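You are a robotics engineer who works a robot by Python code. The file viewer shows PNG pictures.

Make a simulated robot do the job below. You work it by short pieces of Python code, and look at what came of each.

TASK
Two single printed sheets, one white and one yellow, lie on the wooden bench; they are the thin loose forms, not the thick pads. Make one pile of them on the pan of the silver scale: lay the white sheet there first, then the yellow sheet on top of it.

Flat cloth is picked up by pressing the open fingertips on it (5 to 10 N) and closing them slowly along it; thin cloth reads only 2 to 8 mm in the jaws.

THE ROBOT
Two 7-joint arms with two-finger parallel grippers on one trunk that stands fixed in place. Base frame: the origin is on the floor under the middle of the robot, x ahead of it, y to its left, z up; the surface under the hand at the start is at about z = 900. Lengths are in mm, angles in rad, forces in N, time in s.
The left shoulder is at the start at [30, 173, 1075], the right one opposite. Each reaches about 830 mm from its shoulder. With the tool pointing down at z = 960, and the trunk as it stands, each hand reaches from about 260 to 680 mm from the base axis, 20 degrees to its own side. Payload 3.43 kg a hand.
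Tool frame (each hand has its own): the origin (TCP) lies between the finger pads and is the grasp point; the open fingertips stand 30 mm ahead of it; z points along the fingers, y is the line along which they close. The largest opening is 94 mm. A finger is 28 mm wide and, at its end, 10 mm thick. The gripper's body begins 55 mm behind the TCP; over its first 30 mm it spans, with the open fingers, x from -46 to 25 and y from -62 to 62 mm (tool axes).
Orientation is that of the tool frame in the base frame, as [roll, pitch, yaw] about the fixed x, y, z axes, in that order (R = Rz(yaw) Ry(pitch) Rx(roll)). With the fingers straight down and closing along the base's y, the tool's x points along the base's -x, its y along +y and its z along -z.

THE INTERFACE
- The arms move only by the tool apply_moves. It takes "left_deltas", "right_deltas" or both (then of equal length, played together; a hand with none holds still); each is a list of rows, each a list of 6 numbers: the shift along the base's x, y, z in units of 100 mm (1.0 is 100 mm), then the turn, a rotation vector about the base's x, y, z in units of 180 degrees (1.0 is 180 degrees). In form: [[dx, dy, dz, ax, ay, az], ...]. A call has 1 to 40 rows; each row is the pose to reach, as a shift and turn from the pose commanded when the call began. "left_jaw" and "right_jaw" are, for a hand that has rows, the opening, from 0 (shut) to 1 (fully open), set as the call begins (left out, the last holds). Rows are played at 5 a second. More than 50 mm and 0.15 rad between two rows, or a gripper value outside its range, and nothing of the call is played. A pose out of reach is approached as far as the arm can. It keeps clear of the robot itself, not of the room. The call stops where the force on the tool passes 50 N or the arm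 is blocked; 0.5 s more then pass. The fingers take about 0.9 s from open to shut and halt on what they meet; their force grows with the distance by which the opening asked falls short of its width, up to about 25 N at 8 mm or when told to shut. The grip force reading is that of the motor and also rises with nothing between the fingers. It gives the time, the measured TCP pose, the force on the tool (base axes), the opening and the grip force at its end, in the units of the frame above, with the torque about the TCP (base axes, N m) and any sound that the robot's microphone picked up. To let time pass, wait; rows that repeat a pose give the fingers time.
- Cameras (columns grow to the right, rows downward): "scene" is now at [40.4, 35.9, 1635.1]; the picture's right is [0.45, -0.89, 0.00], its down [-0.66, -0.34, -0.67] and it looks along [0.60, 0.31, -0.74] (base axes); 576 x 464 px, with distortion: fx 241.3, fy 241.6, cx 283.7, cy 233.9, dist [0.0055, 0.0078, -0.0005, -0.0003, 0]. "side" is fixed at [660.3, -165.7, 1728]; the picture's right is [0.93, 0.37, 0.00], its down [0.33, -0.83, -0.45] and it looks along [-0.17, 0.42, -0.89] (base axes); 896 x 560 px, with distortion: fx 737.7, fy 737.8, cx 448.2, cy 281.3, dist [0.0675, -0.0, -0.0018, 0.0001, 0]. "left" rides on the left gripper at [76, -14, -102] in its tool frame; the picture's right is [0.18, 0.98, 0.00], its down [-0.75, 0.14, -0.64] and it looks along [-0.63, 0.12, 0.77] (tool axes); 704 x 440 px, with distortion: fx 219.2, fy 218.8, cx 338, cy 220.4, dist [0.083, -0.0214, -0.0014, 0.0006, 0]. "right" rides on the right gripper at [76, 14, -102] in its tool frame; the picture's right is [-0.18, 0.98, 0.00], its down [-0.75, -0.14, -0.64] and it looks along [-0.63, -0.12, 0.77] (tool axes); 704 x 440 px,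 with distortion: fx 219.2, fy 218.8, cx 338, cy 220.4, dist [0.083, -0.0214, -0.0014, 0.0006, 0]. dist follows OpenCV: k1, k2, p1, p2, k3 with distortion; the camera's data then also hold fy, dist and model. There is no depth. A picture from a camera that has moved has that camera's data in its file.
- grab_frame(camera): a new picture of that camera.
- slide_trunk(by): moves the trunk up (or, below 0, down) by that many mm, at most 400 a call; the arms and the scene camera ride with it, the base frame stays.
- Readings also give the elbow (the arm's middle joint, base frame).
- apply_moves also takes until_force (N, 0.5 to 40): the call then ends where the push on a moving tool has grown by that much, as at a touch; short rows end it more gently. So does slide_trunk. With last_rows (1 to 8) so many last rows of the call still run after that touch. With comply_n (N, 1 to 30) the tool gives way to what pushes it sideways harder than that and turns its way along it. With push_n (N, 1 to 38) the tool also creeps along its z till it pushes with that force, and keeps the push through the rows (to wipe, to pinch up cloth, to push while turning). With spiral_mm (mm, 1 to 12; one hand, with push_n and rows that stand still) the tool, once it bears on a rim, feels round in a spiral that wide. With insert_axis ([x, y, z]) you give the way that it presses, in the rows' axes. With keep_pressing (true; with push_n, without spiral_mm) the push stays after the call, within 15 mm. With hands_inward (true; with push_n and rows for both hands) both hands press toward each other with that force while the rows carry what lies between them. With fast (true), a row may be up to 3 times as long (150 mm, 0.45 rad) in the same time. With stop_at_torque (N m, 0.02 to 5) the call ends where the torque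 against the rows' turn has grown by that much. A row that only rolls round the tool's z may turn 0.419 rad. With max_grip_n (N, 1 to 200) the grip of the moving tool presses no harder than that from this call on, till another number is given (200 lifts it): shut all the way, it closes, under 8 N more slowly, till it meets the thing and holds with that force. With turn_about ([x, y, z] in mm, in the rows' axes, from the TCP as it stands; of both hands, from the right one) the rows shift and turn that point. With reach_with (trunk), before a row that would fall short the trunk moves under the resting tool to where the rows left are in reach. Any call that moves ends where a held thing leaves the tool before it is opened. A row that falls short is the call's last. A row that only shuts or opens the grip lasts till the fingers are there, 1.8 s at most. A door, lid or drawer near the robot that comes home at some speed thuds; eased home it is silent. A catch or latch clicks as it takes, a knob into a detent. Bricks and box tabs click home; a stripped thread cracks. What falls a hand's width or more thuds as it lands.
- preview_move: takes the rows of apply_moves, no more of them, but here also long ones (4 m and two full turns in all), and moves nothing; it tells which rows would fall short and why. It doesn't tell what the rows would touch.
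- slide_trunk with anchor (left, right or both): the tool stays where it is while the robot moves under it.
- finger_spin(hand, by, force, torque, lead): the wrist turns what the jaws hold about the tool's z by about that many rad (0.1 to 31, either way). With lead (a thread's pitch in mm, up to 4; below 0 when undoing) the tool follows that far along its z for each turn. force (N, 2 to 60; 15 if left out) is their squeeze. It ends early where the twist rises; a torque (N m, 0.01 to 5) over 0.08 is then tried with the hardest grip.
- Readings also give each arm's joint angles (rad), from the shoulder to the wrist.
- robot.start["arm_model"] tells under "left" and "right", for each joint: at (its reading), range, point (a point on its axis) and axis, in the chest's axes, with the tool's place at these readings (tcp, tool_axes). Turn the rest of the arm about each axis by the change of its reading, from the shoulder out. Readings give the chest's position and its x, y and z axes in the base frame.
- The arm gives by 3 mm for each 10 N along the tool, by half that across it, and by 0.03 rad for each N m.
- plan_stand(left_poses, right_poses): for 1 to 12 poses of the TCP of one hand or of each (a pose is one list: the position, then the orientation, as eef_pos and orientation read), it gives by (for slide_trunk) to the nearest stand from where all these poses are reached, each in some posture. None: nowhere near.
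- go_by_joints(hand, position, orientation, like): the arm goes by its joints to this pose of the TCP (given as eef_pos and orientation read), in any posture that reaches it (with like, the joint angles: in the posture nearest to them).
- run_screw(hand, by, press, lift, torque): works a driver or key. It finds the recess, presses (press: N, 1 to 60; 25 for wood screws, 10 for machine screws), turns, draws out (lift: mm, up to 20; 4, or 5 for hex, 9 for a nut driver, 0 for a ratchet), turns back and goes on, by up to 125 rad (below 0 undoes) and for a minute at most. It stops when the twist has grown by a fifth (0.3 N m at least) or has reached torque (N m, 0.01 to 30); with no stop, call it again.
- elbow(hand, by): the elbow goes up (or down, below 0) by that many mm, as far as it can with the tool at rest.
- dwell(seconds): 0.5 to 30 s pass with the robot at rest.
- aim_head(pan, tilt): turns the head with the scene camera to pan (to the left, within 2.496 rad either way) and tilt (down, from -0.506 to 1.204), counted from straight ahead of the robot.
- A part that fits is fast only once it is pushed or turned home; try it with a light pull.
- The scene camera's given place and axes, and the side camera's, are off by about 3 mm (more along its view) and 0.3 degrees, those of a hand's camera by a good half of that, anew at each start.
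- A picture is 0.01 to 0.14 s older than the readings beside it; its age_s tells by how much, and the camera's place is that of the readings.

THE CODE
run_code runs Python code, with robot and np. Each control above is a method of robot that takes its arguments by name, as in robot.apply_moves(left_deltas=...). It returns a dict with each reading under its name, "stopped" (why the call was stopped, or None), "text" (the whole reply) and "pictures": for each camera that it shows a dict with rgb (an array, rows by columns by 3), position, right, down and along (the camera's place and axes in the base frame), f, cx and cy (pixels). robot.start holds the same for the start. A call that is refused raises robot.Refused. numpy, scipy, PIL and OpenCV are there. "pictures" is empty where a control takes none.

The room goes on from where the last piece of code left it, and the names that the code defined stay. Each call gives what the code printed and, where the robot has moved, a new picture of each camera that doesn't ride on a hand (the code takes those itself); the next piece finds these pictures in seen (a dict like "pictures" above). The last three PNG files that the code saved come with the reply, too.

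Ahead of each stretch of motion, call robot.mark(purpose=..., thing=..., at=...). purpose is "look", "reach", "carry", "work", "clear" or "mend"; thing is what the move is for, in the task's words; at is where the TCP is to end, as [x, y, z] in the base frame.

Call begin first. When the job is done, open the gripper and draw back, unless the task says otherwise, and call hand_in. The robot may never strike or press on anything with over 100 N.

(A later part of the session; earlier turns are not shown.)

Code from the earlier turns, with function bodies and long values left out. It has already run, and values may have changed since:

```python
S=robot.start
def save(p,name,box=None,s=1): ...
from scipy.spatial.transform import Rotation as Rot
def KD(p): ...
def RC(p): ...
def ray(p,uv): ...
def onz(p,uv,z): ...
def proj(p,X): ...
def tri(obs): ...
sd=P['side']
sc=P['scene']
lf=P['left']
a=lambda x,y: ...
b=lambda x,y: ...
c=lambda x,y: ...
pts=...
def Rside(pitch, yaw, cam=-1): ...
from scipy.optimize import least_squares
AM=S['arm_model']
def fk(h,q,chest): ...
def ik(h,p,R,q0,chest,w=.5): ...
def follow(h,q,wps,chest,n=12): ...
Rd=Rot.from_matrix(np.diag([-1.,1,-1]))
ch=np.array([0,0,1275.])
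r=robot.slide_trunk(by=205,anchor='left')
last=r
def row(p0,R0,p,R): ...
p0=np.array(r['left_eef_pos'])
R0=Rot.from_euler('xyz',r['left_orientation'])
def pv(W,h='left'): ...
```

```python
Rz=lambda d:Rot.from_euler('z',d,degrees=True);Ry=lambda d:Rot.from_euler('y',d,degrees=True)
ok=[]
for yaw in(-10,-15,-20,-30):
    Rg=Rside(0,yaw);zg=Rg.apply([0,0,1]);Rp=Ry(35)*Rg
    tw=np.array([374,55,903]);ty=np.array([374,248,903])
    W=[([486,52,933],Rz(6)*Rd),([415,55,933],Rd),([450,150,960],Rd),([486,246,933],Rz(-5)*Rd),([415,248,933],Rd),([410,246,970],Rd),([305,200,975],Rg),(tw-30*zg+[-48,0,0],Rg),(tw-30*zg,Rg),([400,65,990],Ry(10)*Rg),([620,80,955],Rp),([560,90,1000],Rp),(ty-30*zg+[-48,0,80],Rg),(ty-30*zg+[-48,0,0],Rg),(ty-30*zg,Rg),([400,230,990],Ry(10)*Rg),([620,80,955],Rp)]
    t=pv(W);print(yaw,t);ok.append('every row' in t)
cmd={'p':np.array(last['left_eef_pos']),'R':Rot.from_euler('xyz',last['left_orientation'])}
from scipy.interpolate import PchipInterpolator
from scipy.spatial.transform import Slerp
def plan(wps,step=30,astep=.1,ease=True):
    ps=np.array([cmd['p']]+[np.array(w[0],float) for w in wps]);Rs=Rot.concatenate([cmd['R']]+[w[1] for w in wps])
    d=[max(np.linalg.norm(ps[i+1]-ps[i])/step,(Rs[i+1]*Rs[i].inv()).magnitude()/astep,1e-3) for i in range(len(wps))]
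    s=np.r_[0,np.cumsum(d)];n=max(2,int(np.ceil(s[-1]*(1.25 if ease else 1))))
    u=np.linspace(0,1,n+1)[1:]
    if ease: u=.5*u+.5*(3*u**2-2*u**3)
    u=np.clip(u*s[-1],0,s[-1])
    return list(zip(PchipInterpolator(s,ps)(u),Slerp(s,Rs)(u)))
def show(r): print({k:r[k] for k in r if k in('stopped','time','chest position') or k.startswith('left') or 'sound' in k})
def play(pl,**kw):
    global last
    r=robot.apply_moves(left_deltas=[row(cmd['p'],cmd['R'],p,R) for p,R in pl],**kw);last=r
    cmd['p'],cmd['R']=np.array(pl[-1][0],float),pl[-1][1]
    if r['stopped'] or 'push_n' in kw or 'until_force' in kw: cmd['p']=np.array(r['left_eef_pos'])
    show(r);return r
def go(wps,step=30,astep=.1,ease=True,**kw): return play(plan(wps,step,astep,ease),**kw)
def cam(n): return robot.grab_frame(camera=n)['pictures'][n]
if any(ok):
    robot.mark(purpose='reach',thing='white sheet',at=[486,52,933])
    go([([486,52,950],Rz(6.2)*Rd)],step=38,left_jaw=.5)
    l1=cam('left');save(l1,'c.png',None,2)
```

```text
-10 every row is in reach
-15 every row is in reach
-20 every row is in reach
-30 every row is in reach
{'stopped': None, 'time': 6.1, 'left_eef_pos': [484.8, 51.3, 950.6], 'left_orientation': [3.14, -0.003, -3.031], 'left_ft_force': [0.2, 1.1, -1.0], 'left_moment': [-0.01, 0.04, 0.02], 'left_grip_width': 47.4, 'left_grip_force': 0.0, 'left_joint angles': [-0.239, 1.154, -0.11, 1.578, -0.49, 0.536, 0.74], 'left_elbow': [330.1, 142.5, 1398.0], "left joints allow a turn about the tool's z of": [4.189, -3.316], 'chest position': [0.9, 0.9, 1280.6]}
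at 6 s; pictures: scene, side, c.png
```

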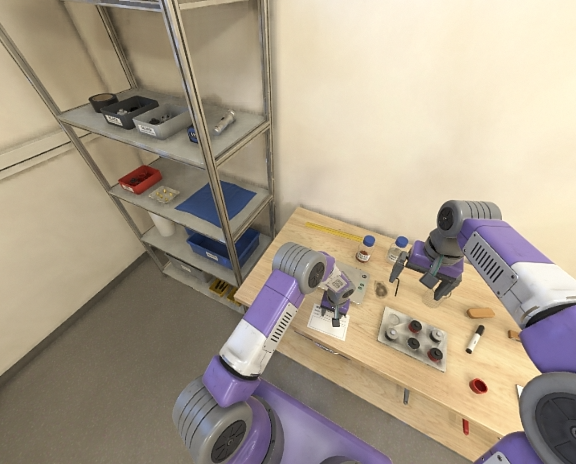

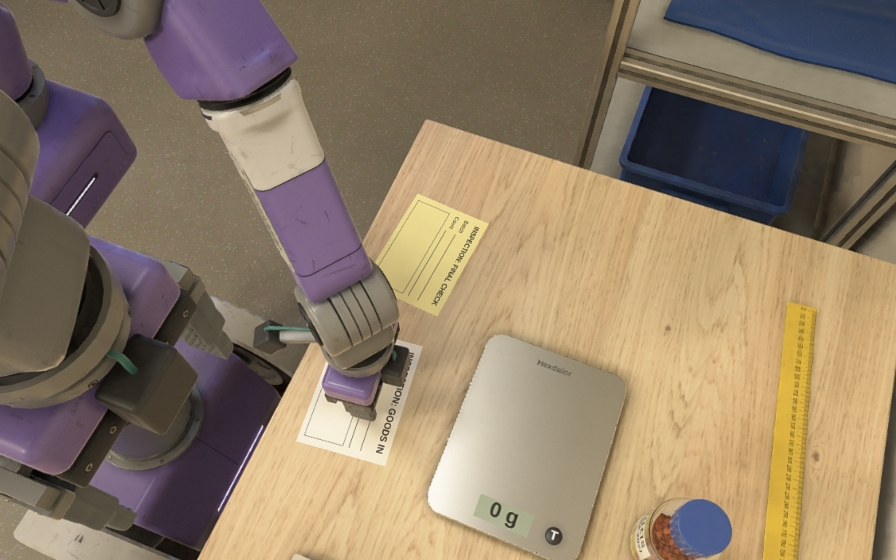

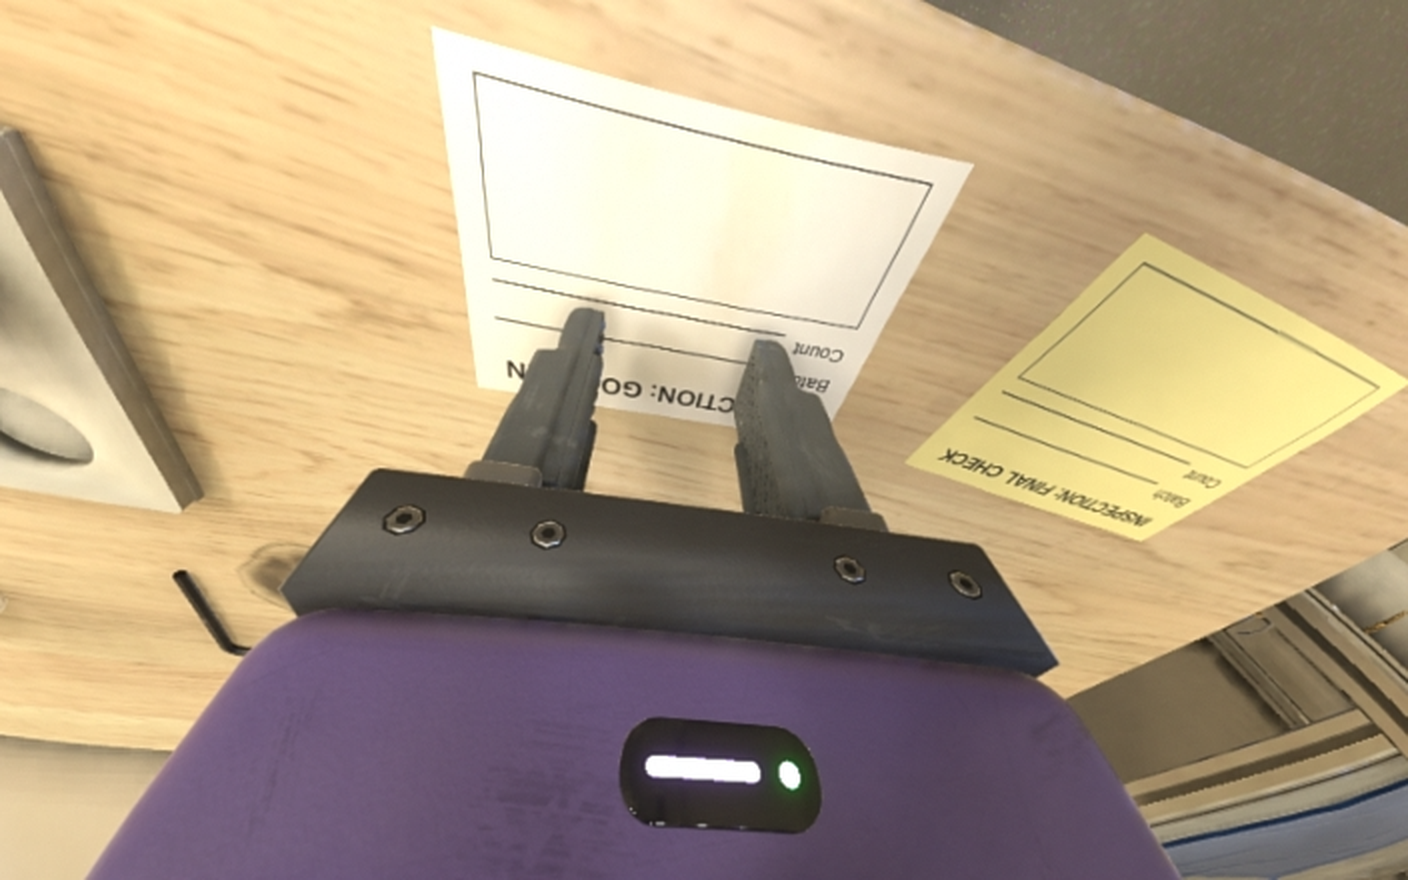

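```python
o1={'W nr':c(431,26),'W nl':c(974,165),'W fr':c(478,387),'Y nr':c(1146,233),'Y fr':c(905,462),'Y fl':c(1141,541)}
for k,u in o1.items(): print(k,tri([(l1,u),(lf,pts[k][2])]),onz(l1,u,900),onz(l1,u,904))
for u in [c(925,0),c(1130,93),c(1405,222)]: print('edge',onz(l1,u,900),onz(l1,u,904))
r=play([(np.array([486,52,z]),cmd['R']) for z in (946,942,939,937,935,933.5,932,930.5,929,927.5,926)],until_force=2.5)
print(r['text'])
```

```text
W nr (array([424.53, -29.34, 904.02]), [0.2, 0.2]) [425.06 -30.74 900.  ] [424.72 -29.21 904.  ]
W nl (array([410.18, 115.66, 898.79]), [0.5, 0.5]) [410.7  115.11 900.  ] [410.74 112.77 904.  ]
W fr (array([529.25, -20.82, 900.1 ]), [0.6, 0.6]) [528.74 -20.38 900.  ] [525.66 -19.12 904.  ]
Y nr (array([411.93, 178.32, 899.05]), [0.2, 0.2]) [412.12 177.43 900.  ] [412.13 173.45 904.  ]
Y fr (array([515.63, 168.85, 898.69]), [0.0, 0.0]) [514.76 167.64 900.  ] [512.04 163.91 904.  ]
Y fl (array([529.7 , 317.46, 897.34]), [0.8, 0.8]) [528.64 312.88 900.  ] [525.56 305.3  904.  ]
edge [386.93  80.53 900.  ] [387.61  79.11 904.  ]
edge [387.35 141.88 900.  ] [388.01 138.83 904.  ]
edge [387.49 249.49 900.  ] [388.15 243.6  904.  ]
{'stopped': "stopped in row 10 (left hand): the force on the tool changed by as much as was asked; the commanded pose now lies on the row's line, as far along as the tool got", 'time': 8.6, 'left_eef_pos': [484.4, 52.5, 931.6], 'left_orientation': [-3.141, -0.001, -3.031], 'left_ft_force': [0.3, -0.4, 0.3], 'left_moment': [0.04, -0.01, 0.0], 'left_grip_width': 47.4, 'left_grip_force': 0.0, 'left_joint angles': [-0.227, 1.204, -0.117, 1.546, -0.494, 0.513, 0.737], 'left_elbow': [337.0, 140.7, 1381.7], "left joints allow a turn about the tool's z of": [4.189, -3.316], 'chest position': [0.6, 0.9, 1280.6]}
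time: 8.6
left_eef_pos: [484.4, 52.5, 931.6]
left_orientation: [-3.141, -0.001, -3.031]
left_ft_force: [0.3, -0.4, 0.3]
left_moment: [0.04, -0.01, 0.0]
left_grip_width: 47.4
left_grip_force: 0.0
left_joint angles: [-0.227, 1.204, -0.117, 1.546, -0.494, 0.513, 0.737]
left_elbow: [337.0, 140.7, 1381.7]
right_eef_pos: [467.1, -114.6, 1335.6]
right_orientation: [-3.141, 0.0, -3.14]
right_ft_force: [-0.3, 0.3, 0.3]
right_moment: [0.01, -0.01, 0.0]
right_grip_width: 93.9
right_grip_force: 0.0
right_joint angles: [-0.314, 0.426, 0.009, 1.447, -0.34, 1.395, 0.403]
right_elbow: [187.2, -220.7, 1559.5]
left joints allow a turn about the tool's z of: [4.189, -3.316]
trunk travel left (down, up): [-397.0, 13.0]
chest position: [0.6, 0.9, 1280.6]
chest axes: [[1.0, 0.0, 0.0001], [0.0, 1.0, 0.0], [-0.0001, 0.0, 1.0]]
head pan, tilt: [0.471, 0.833]
stopped in row 10 (left hand): the force on the tool changed by as much as was asked; the commanded pose now lies on the row's line, as far along as the tool got
at 9 s; pictures: scene, side
```

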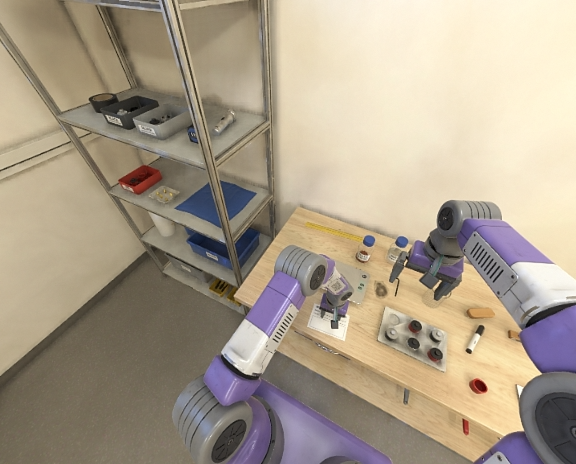

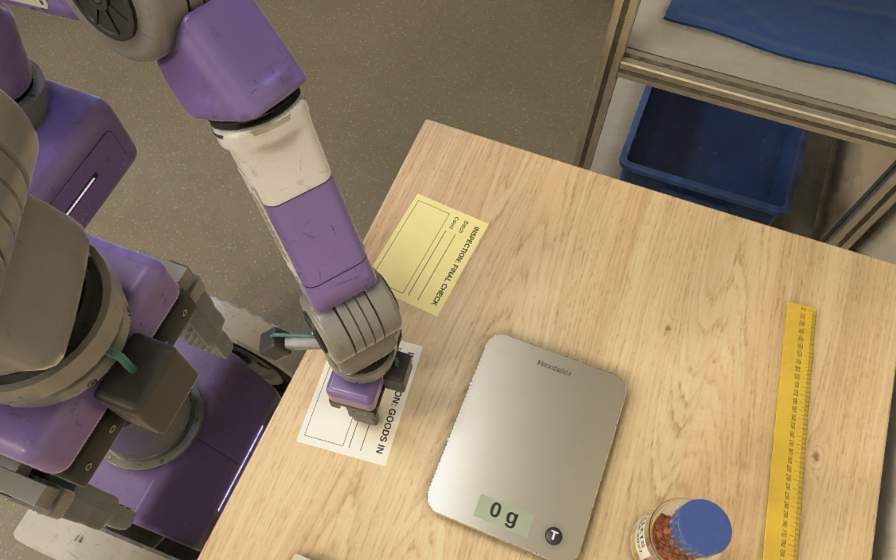

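```python
robot.mark(purpose='work',thing='white sheet',at=[416,56,931])
cmd['p']=np.array([486,52,931.5])
pl=[(cmd['p'].copy(),cmd['R'])]*3+plan([([417.5,56,931.5],Rz(.5)*Rd)],step=9)
r=play(pl,push_n=5);print(r['text'][-300:])
l2=cam('left');save(l2,'c.png',None,2)
```

```text
{'stopped': None, 'time': 11.8, 'left_eef_pos': [418.1, 55.6, 930.5], 'left_orientation': [-3.141, 0.0, -3.131], 'left_ft_force': [0.7, 0.9, 5.4], 'left_moment': [0.06, 0.02, -0.02], 'left_grip_width': 47.4, 'left_grip_force': 0.0, 'left_joint angles': [-0.333, 1.127, -0.209, 1.852, -0.55, 0.293, 0.782], 'left_elbow': [322.3, 122.2, 1411.7], "left joints allow a turn about the tool's z of": [4.363, -3.665], 'chest position': [0.5, 0.9, 1280.6]}
34, 1.395, 0.403]
right_elbow: [187.2, -220.7, 1559.5]
left joints allow a turn about the tool's z of: [4.363, -3.665]
trunk travel left (down, up): [-397.0, 13.0]
chest position: [0.5, 0.9, 1280.6]
chest axes: [[1.0, 0.0, 0.0002], [0.0, 1.0, 0.0], [-0.0002, 0.0, 1.0]]
head pan, tilt: [0.471, 0.833]
at 12 s; pictures: scene, side, c.png
```

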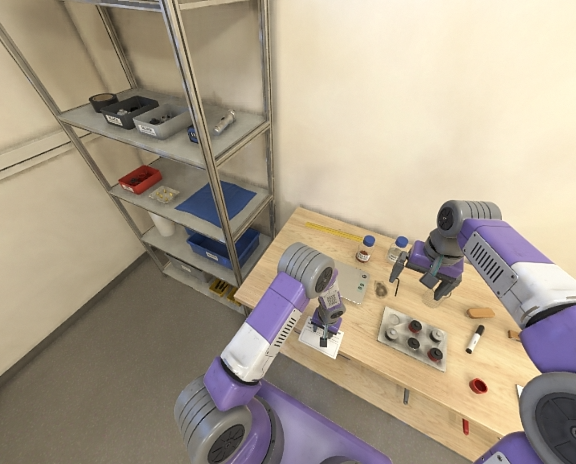

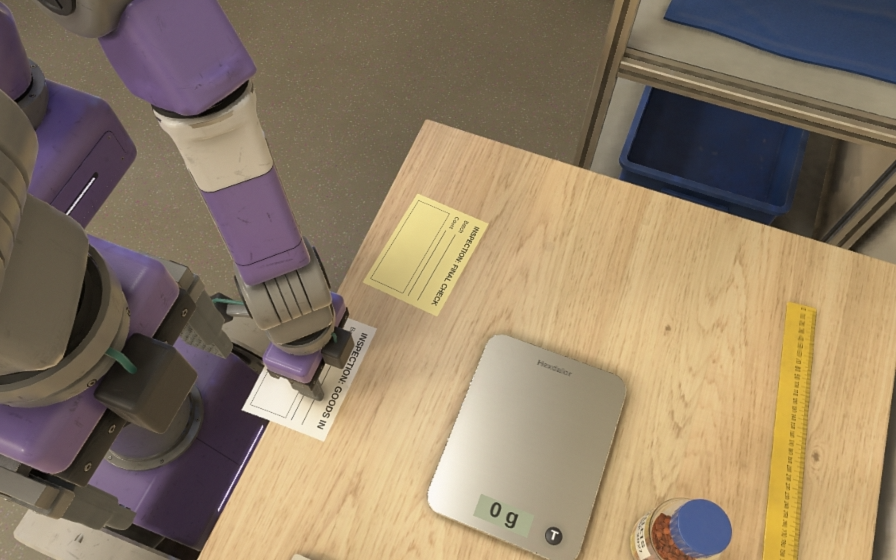

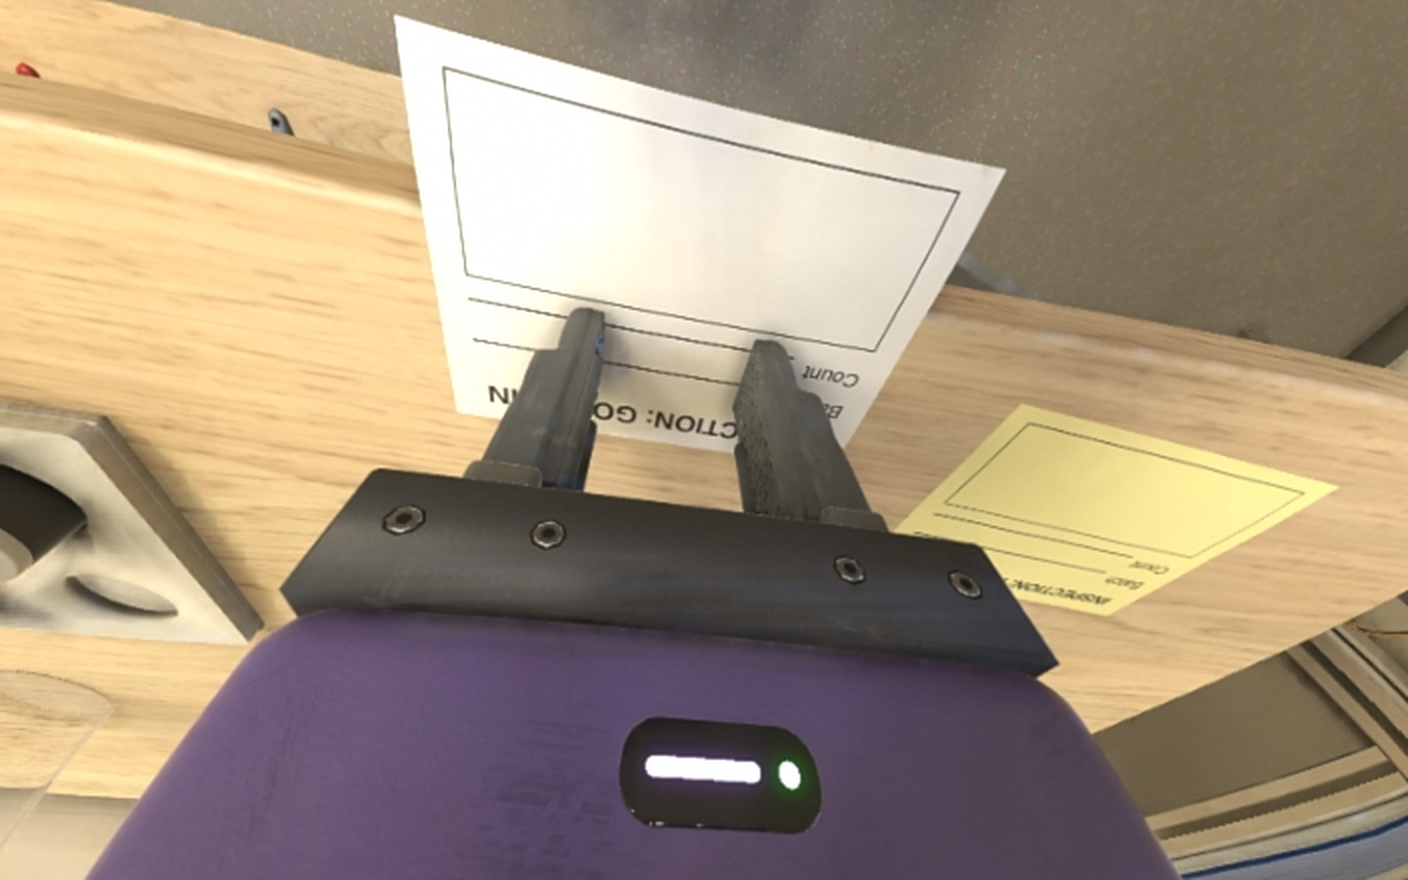

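```python
Wc=np.array([onz(l2,u,900.3) for u in (c(394,15),c(1006,170),c(456,412))]);print(Wc)
print('edge',[onz(l2,u,900) for u in (c(420,205),c(935,312),c(0,112),c(1405,408))])
print('Y',onz(l2,c(1021,404),900),onz(l2,c(1339,487),900))
cx_=(Wc[1,0]+Wc[2,0])/2;print(cx_)
if 397<cx_<408:
    robot.mark(purpose='reach',thing='yellow sheet',at=[485,245,931])
    go([([419,57,946],Rz(.5)*Rd),([450,150,962],Rz(-2)*Rd),([484,241,948],Rz(-5)*Rd),([485.5,245.3,937],Rz(-5)*Rd)],step=22)
    play([(np.array([485.5,245.3,z]),cmd['R']) for z in (935,933.5,932,930.5,929,927.5,926)],until_force=2.5)
    l3=cam('left');save(l3,'c.png',None,2)
```

```text
[[350.18 -18.89 900.3 ]
 [349.78 125.27 900.3 ]
 [454.87 -20.32 900.3 ]]
edge [array([386.2 , -20.66, 900.  ]), array([386.27, 129.99, 900.  ]), array([ 386.03, -111.83,  900.  ]), array([389.55, 306.97, 900.  ])]
Y [412.31 178.58 900.  ] [425.56 325.8  900.  ]
402.3291900764934
{'stopped': None, 'time': 14.8, 'left_eef_pos': [484.8, 245.6, 934.2], 'left_orientation': [3.139, -0.004, 3.055], 'left_ft_force': [-0.8, -0.2, -1.2], 'left_moment': [-0.04, -0.04, 0.01], 'left_grip_width': 47.4, 'left_grip_force': 0.1, 'left_joint angles': [0.195, 1.031, -0.072, 1.602, -0.606, 0.511, 0.215], 'left_elbow': [318.2, 277.3, 1384.8], "left joints allow a turn about the tool's z of": [3.665, -4.014], 'chest position': [0.9, 1.2, 1280.6]}
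{'stopped': "stopped in row 4 (left hand): the force on the tool changed by as much as was asked; the commanded pose now lies on the row's line, as far along as the tool got", 'time': 16.1, 'left_eef_pos': [484.6, 244.7, 932.1], 'left_orientation': [3.139, -0.004, 3.055], 'left_ft_force': [-0.3, -0.1, -0.6], 'left_moment': [-0.01, 0.01, 0.01], 'left_grip_width': 47.4, 'left_grip_force': 0.1, 'left_joint angles': [0.197, 1.04, -0.075, 1.6, -0.607, 0.503, 0.215], 'left_elbow': [319.9, 275.6, 1385.1], "left joints allow a turn about the tool's z of": [3.665, -4.014], 'chest position': [0.6, 0.8, 1280.6]}
at 16 s; pictures: scene, side, c.png
```

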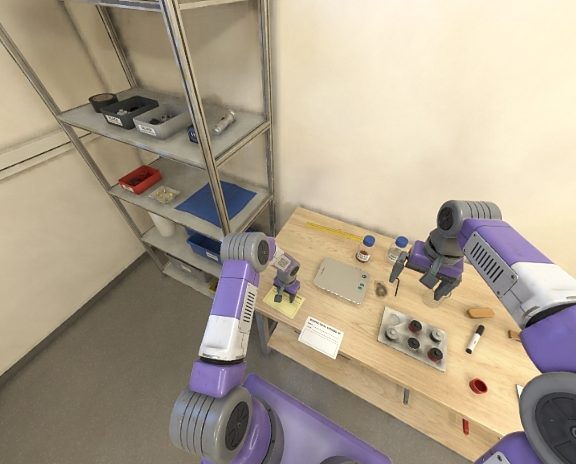

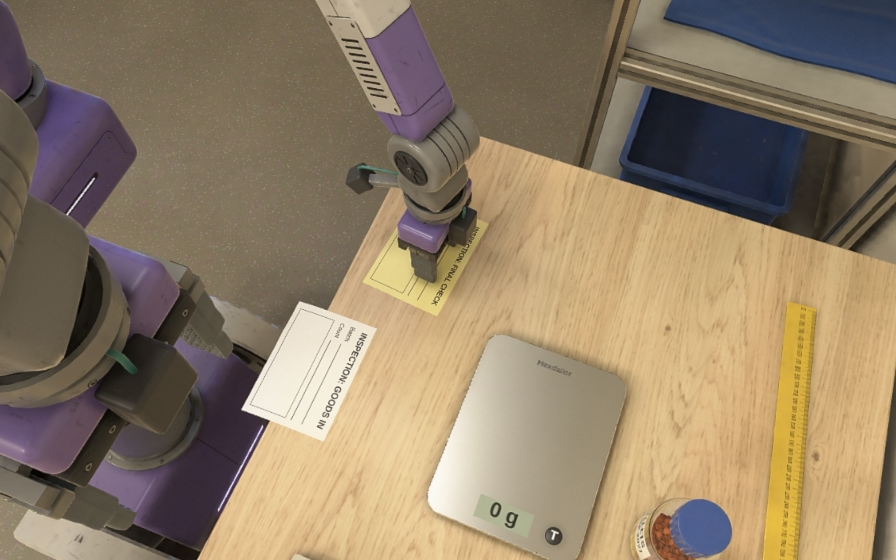

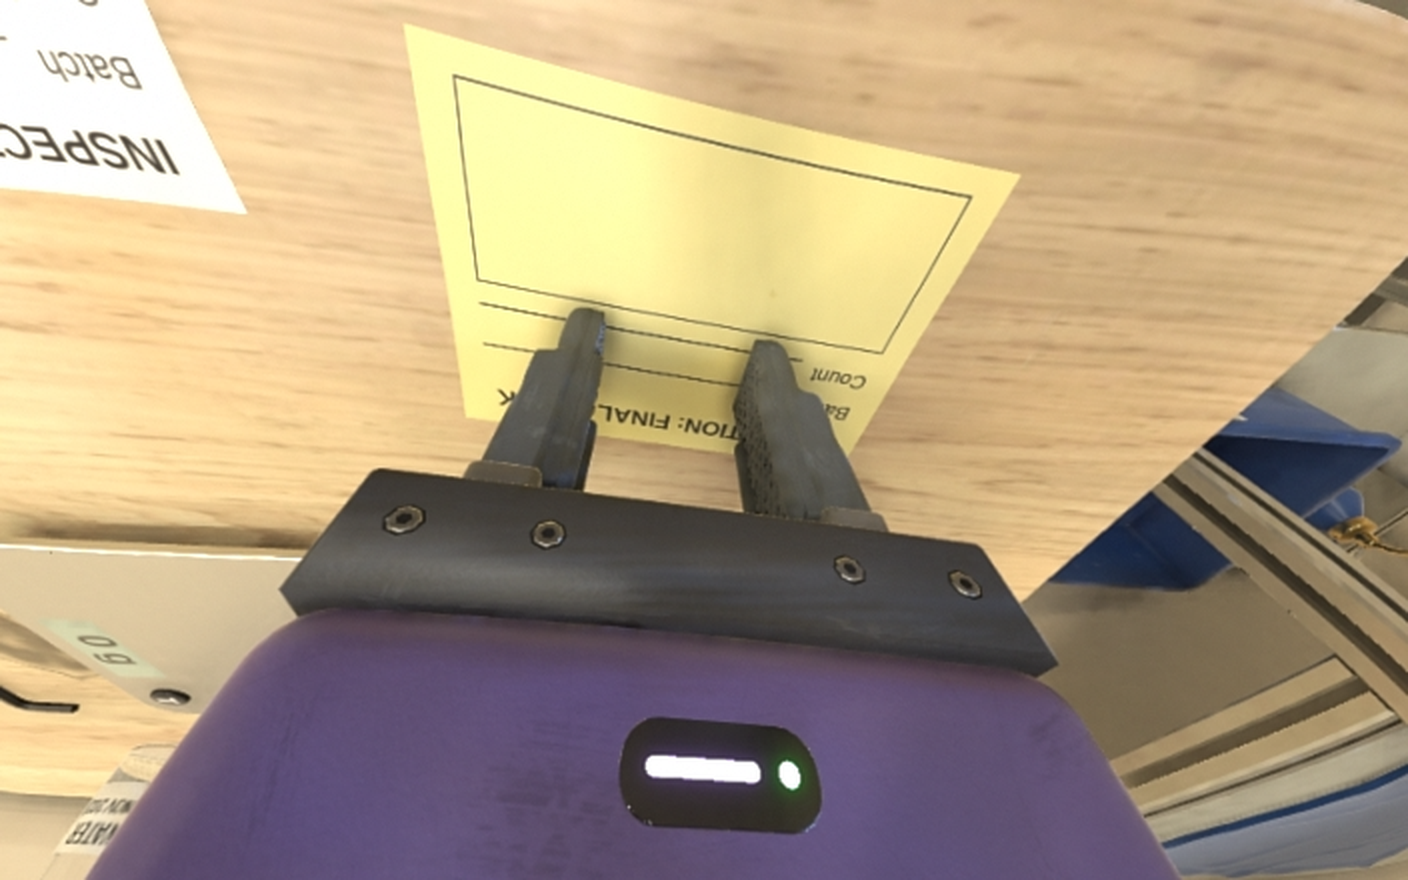

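```python
robot.mark(purpose='work',thing='yellow sheet',at=[417,252,931])
cmd['p']=np.array([485.5,245.3,932])
pl=[(cmd['p'].copy(),cmd['R'])]*3+plan([([416.5,252,932],Rd)],step=9)
r=play(pl,push_n=5)
l4=cam('left');save(l4,'c.png',None,2)
for yaw in(-10,-15,-20,-25):
    Rg=Rside(0,yaw);zg=Rg.apply([0,0,1]);Rp=Ry(35)*Rg
    tw=np.array([377,53,901]);ty=np.array([377,252,901])
    Rm=Slerp([0,1],Rot.concatenate([Rd,Rg]))
    W=[([412,250,955],Rm(.03)),([350,215,985],Rm(.55)),([305,140,955],Rg),(tw-30*zg+[-45,8,0],Rg),(tw-30*zg,Rg),([400,60,970],Ry(8)*Rg),([620,80,955],Rp),([610,80,960],Ry(55)*Rg),([560,90,1000],Rp),(ty-30*zg+[-45,0,80],Rg),(ty-30*zg+[-45,0,0],Rg),(ty-30*zg,Rg),([400,230,990],Ry(10)*Rg),([620,80,955],Rp)]
    print(yaw,pv(W))
```

```text
{'stopped': None, 'time': 19.1, 'left_eef_pos': [417.6, 252.2, 930.9], 'left_orientation': [3.141, 0.005, 3.14], 'left_ft_force': [1.2, 0.4, 4.5], 'left_moment': [-0.04, -0.02, 0.01], 'left_grip_width': 47.4, 'left_grip_force': 0.0, 'left_joint angles': [0.126, 0.948, -0.227, 1.897, -0.632, 0.262, 0.356], 'left_elbow': [308.1, 267.5, 1415.5], "left joints allow a turn about the tool's z of": [3.84, -4.189], 'chest position': [0.6, 0.8, 1280.6]}
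-10 left hand would fall short: row 3, 4, 5, 6, 7, 8, 9, 10 (row 3: the arm would meet the robot's body; short by 35.0 mm and 0.332 rad; another posture of the arm reaches the last pose; with re
-15 every row is in reach
-20 every row is in reach
-25 every row is in reach
at 19 s; pictures: scene, side, c.png
```

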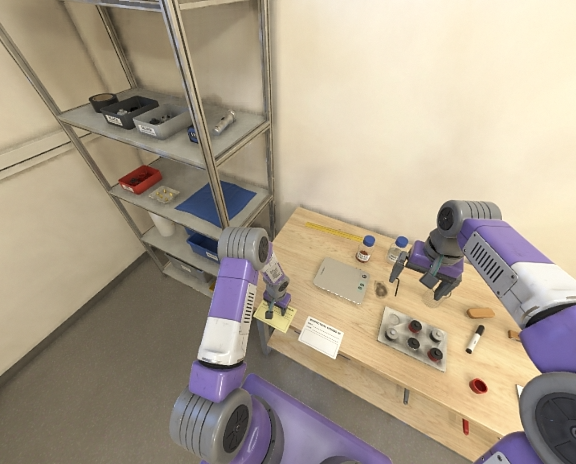

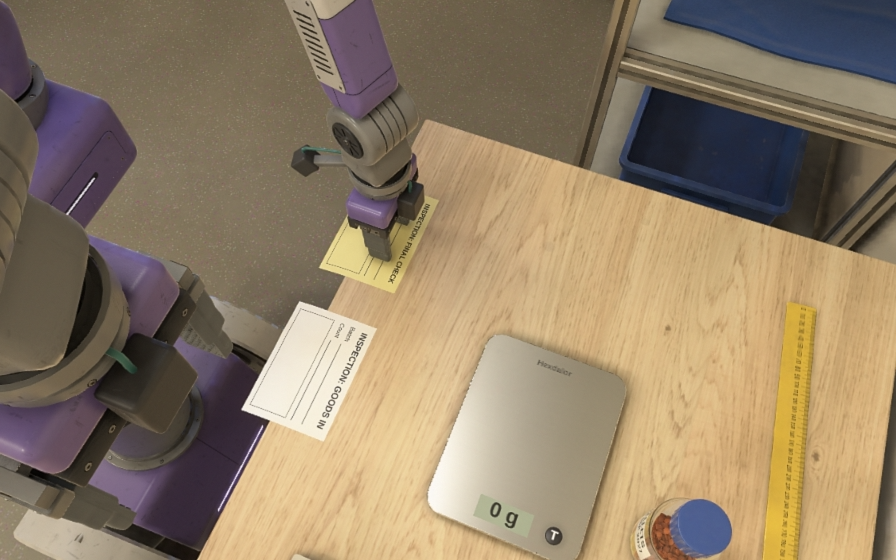

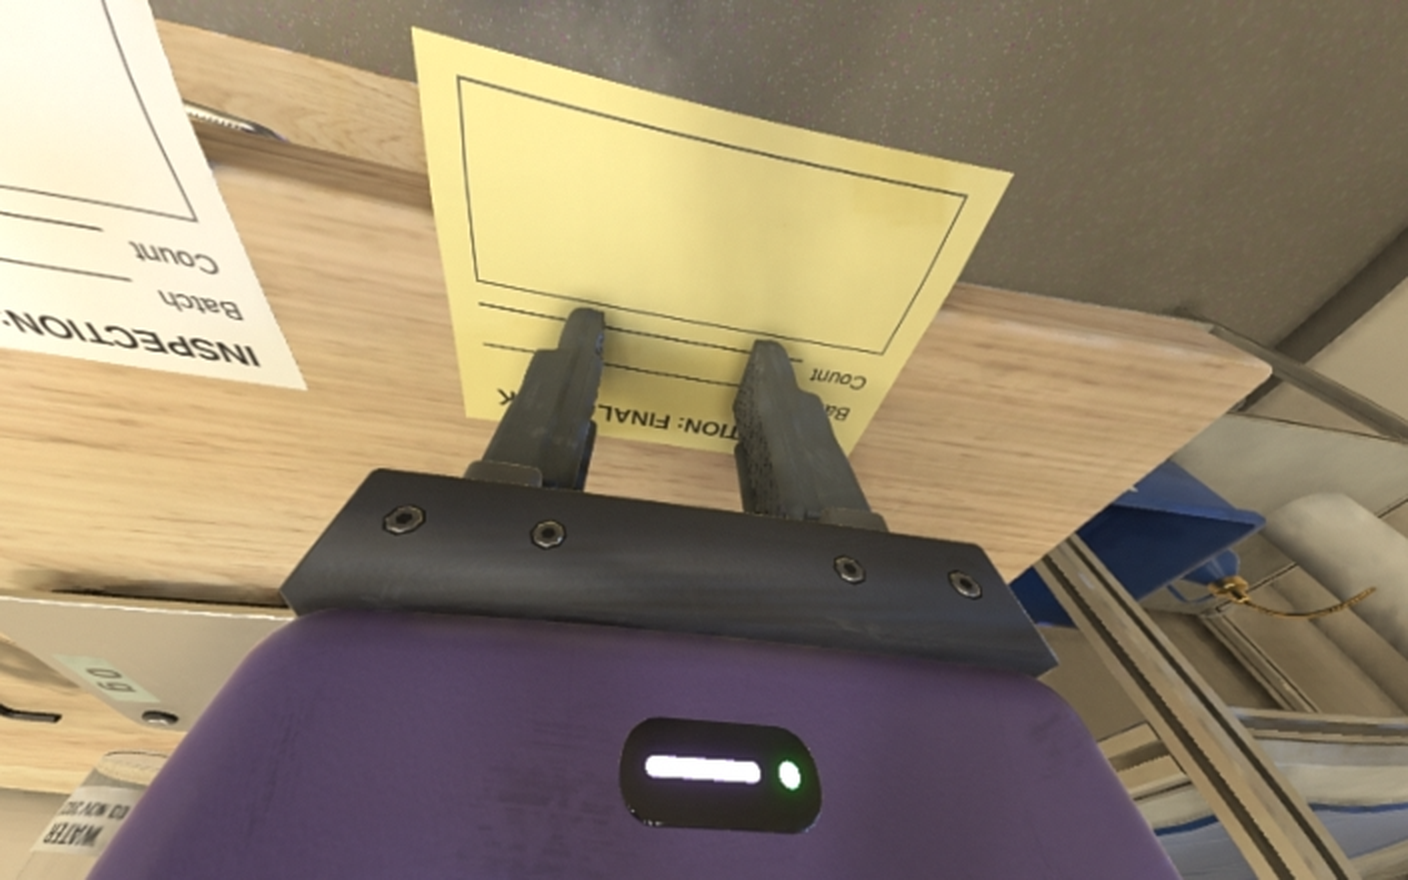

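```python
import itertools
def box(x,y,z): return np.array(list(itertools.product(np.linspace(*x,3),np.linspace(*y,3),np.linspace(*z,4))))
def handpts(w): return np.vstack([box((-14,14),(-w/2-10,w/2+10),(0,30)),box((-14,14),(-w/2-18,w/2+18),(-55,0)),box((-46,25),(-62,62),(-125,-55)),box((-70,-30),(-25,25),(-140,-75)),box((55,110),(-40,12),(-140,-88)),box((-48,48),(-48,48),(-250,-125))])
def clear(pl,w):
    m=[]
    for p,R in pl:
        X=R.apply(handpts(w))+p;m.append(round(float(np.min(np.hypot(np.maximum(348-X[:,0],0),np.maximum(X[:,2]-901,0))))))
    return m
print('Y',onz(l4,c(411,27),897),onz(l4,c(1014,174),897),onz(l4,c(466,417),900.3),'W fl',onz(l4,c(307,390),900.3),'edge',onz(l4,c(430,208),899),onz(l4,c(945,305),899))
Rg=Rside(0,-20);zg=Rg.apply([0,0,1]);Rm=Slerp([0,1],Rot.concatenate([Rd,Rg]))
tw=np.array([376,53,901]);gw=tw-30*zg
W=[([412,250,955],Rm(.03)),([350,215,985],Rm(.55)),([303,140,955],Rg),(gw+[-44,10,-2],Rg)]
pl=plan(W,step=25,astep=.11);print(len(pl),clear(pl,47))
t=pv(pl+[(gw,Rg)]);print(t)
if 'every row' in t and min(clear(pl,47)[2:])>8:
    robot.mark(purpose='reach',thing='white sheet',at=list(map(float,gw)))
    play(pl,left_jaw=.4)
    l5=cam('left');save(l5,'c.png',None,2)
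```

```text
Y [349.32 179.69 897.  ] [349.87 326.78 897.  ] [454.57 178.5  900.3 ] W fl [452.61 127.67 900.3 ] edge [384.51 177.76 899.  ] [383.55 328.8  899.  ]
27 [12, 22, 24, 27, 29, 31, 32, 34, 35, 36, 36, 37, 37, 37, 37, 37, 36, 34, 31, 28, 25, 20, 13, 12, 12, 11, 11]
every row is in reach
{'stopped': None, 'time': 25.2, 'left_eef_pos': [301.6, 72.5, 897.0], 'left_orientation': [-1.568, -0.001, -1.92], 'left_ft_force': [-0.4, -0.1, -0.8], 'left_moment': [0.0, -0.02, 0.04], 'left_grip_width': 36.9, 'left_grip_force': 0.1, 'left_joint angles': [1.639, 1.951, 0.272, 2.014, -1.662, -0.958, 0.468], 'left_elbow': [20.8, 391.2, 1038.3], "left joints allow a turn about the tool's z of": [3.491, -2.443], 'chest position': [0.8, 0.9, 1280.6]}
at 25 s; pictures: scene, side, c.png
```

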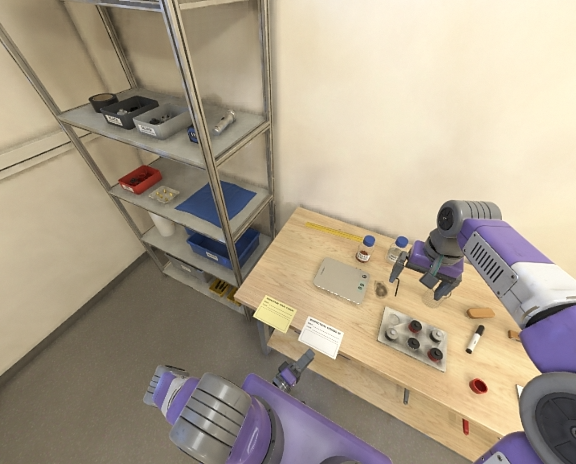

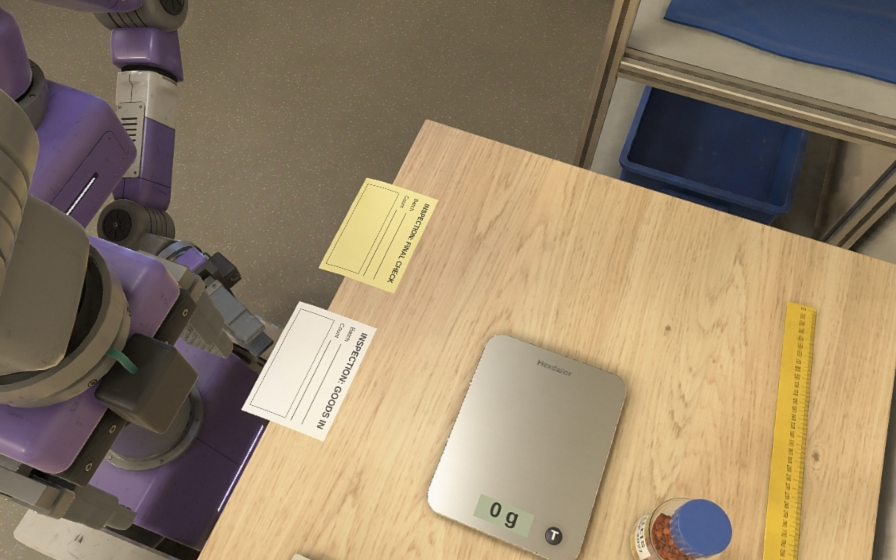

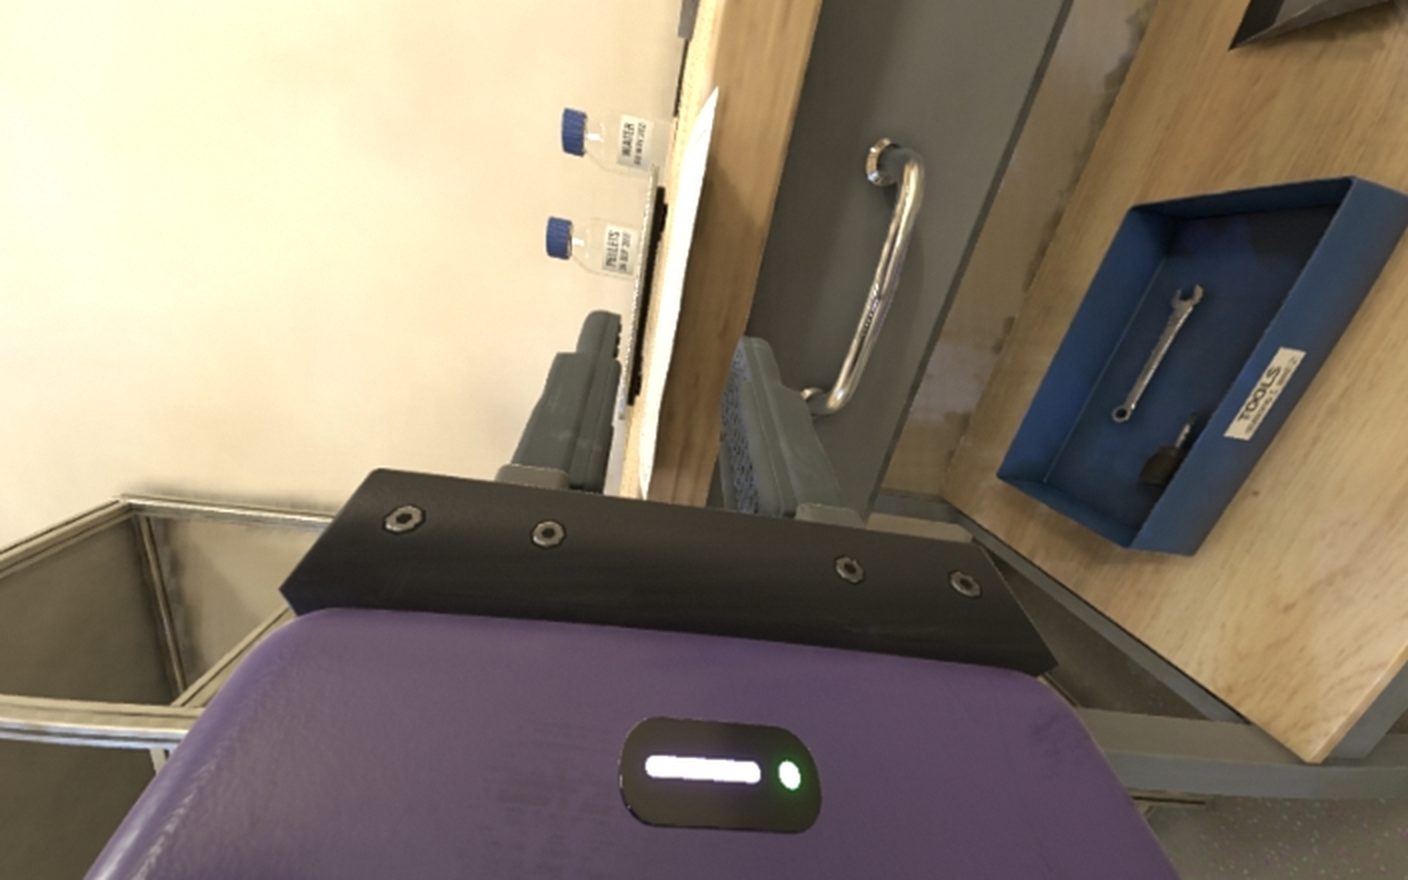

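```python
def onx(p,uv,x):
    o,d=ray(p,uv); return o+d*(x-o[0])/d[0]
def xz(obs):
    A=[];B=[]
    for p,u in obs:
        o,d=ray(p,u);n=np.array([d[2],-d[0]]);n/=np.linalg.norm(n);A.append(n);B.append(n@o[[0,2]])
    return np.linalg.lstsq(np.array(A),np.array(B),rcond=None)[0]
h=xz([(l4,c(215,114)),(l5,c(885,280))]);print('handle',h)
print('edge bottom',xz([(l4,c(420,175)),(l5,c(775,200))]))
print('sheet edge',onx(l5,c(719,86),349),onx(l5,c(668,370),349),onx(l5,c(646,498),349))
print('scale near edge',onx(l5,c(654,170),587),onx(l5,c(636,300),587))
print('scale near top',xz([(l3,c(150,551)),(l5,c(635,300))]),xz([(l4,c(150,606)),(l5,c(635,300))]))
print('T',tri([(l3,c(170,697)),(sd,a(759,1089))]))
for u in [c(597,400),c(594,460),c(560,368),c(390,340)]: print(onz(lf,u,920))
if h[1]<850:
    go([(gw+[0,0,.5],Rg)],step=12)
    r=play([(cmd['p'].copy(),Rg)],left_jaw=0)
    l6=cam('left');save(l6,'c.png',None,2)
```

```text
handle [398.03 801.43]
edge bottom [386.56 863.49]
sheet edge [349.   -19.86 897.2 ] [349.    67.48 897.99] [349.   123.14 897.94]
scale near edge [587.   -39.73 916.78] [587.    56.83 917.39]
scale near top [582.54 918.16] [578.55 918.09]
T (array([720.1 , -21.9 , 920.81]), [0.0, 0.0])
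[612.05 170.66 920.  ]
[698.13 173.17 920.  ]
[580.65 132.43 920.  ]
[581.43 -19.92 920.  ]
{'stopped': None, 'time': 26.6, 'left_eef_pos': [345.2, 63.6, 899.8], 'left_orientation': [-1.571, -0.001, -1.917], 'left_ft_force': [-0.2, -0.3, -0.7], 'left_moment': [-0.04, 0.01, 0.02], 'left_grip_width': 36.9, 'left_grip_force': 0.0, 'left_joint angles': [1.55, 1.993, 0.382, 1.974, -1.553, -0.918, 0.438], 'left_elbow': [50.5, 379.7, 1033.2], "left joints allow a turn about the tool's z of": [3.491, -2.443], 'chest position': [0.8, 0.9, 1280.8]}
{'stopped': None, 'time': 27.5, 'left_eef_pos': [345.1, 63.6, 899.8], 'left_orientation': [-1.571, -0.001, -1.917], 'left_ft_force': [-0.5, -0.9, -0.8], 'left_mean force': [0.13, 0.05, -0.04], 'left_moment': [-0.03, -0.02, 0.0], 'left_grip_width': 3.6, 'left_grip_force': 24.4, 'left_joint angles': [1.55, 1.993, 0.382, 1.974, -1.553, -0.918, 0.436], 'left_elbow': [50.0, 380.2, 1032.3], "left joints allow a turn about the tool's z of": [3.491, -2.443], 'chest position': [0.7, 0.9, 1280.8]}
at 28 s; pictures: scene, side, c.png
```

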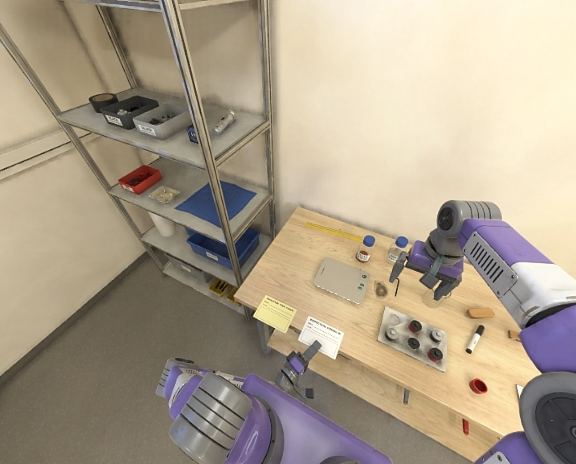

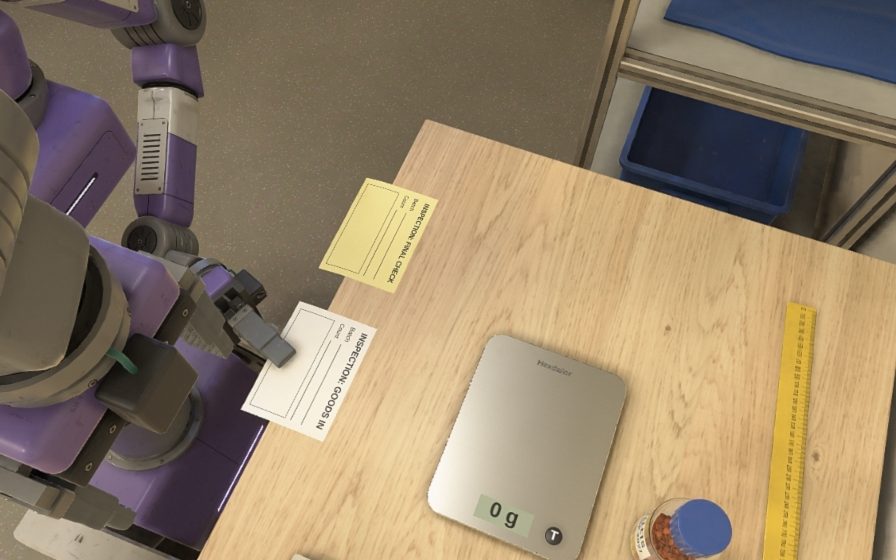

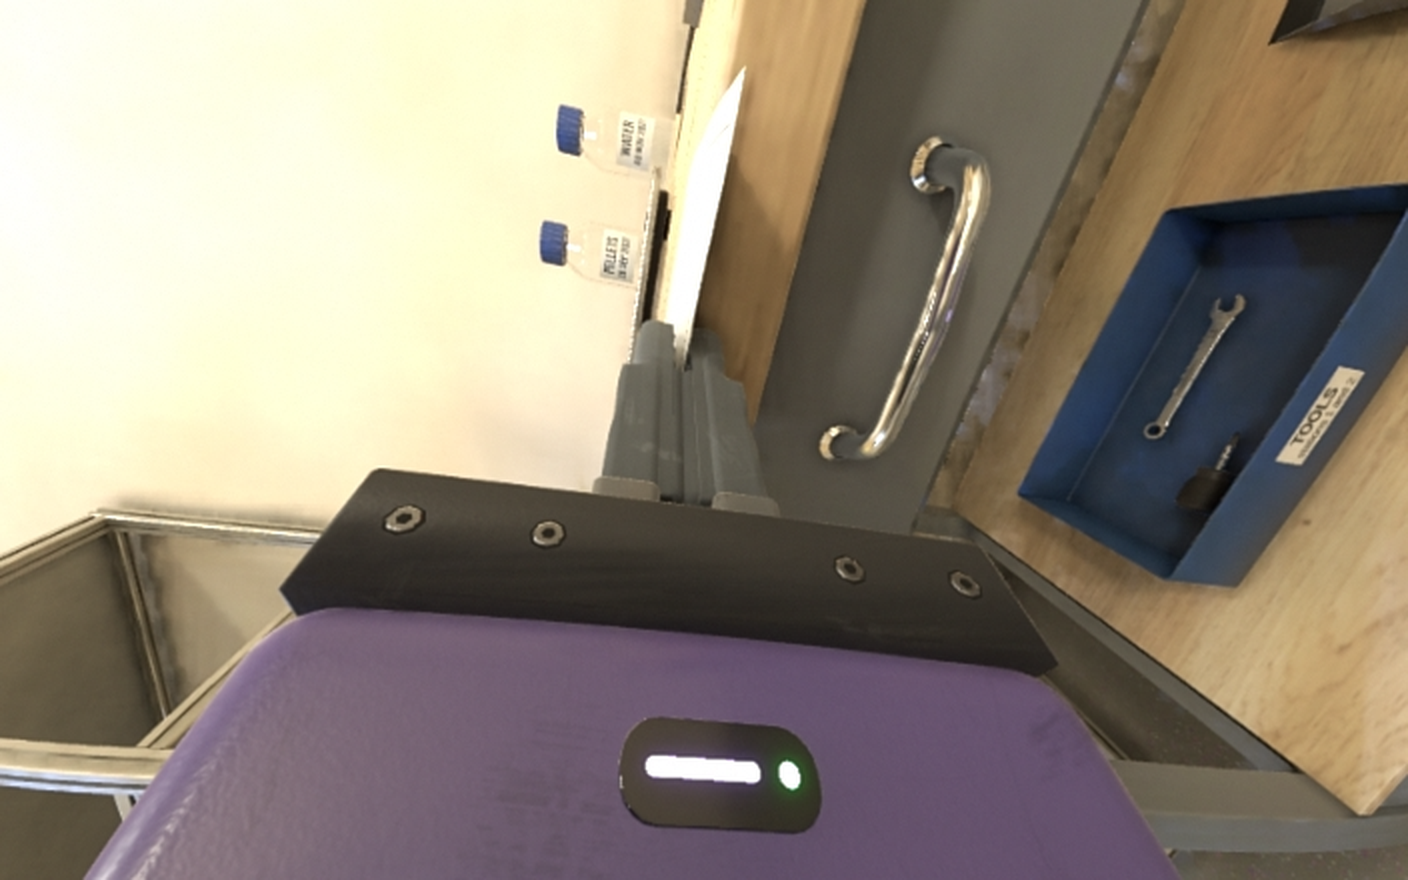

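```python
def tip(t,pitch):
    R=Ry(pitch)*Rg;return (np.array(t,float)-30*R.apply([0,0,1]),R)
W=[tip([380,54,945],1),tip([470,64,1000],12),tip([642,78,995],28)]
pl=plan(W,step=25);print(len(pl),clear(pl,4))
t=pv(pl+[tip([638,78,935],35),tip([630,78,935],55)]);print(t)
if 'every row' in t:
    robot.mark(purpose='carry',thing='white sheet',at=list(map(float,tip([638,78,935],35)[0])))
    play(pl)
    l7=cam('left');save(l7,'c.png',None,2);r7=cam('right');save(r7,'b.png',None,2)
```

```text
17 [0, 8, 23, 29, 22, 31, 44, 52, 54, 57, 59, 61, 63, 65, 67, 68, 69]
every row is in reach
{'stopped': None, 'time': 32.3, 'left_eef_pos': [615.2, 89.3, 1006.1], 'left_orientation': [-2.033, -0.162, -1.88], 'left_ft_force': [0.4, -0.5, -0.2], 'left_moment': [-0.02, 0.0, -0.01], 'left_grip_width': 3.1, 'left_grip_force': 25.1, 'left_joint angles': [0.62, 1.302, 0.646, 1.744, -0.169, -0.609, 0.665], 'left_elbow': [303.1, 350.9, 1277.0], "left joints allow a turn about the tool's z of": [6.109, -3.84], 'chest position': [1.0, -0.8, 1278.6]}
at 32 s; pictures: scene, side, c.png, b.png
```

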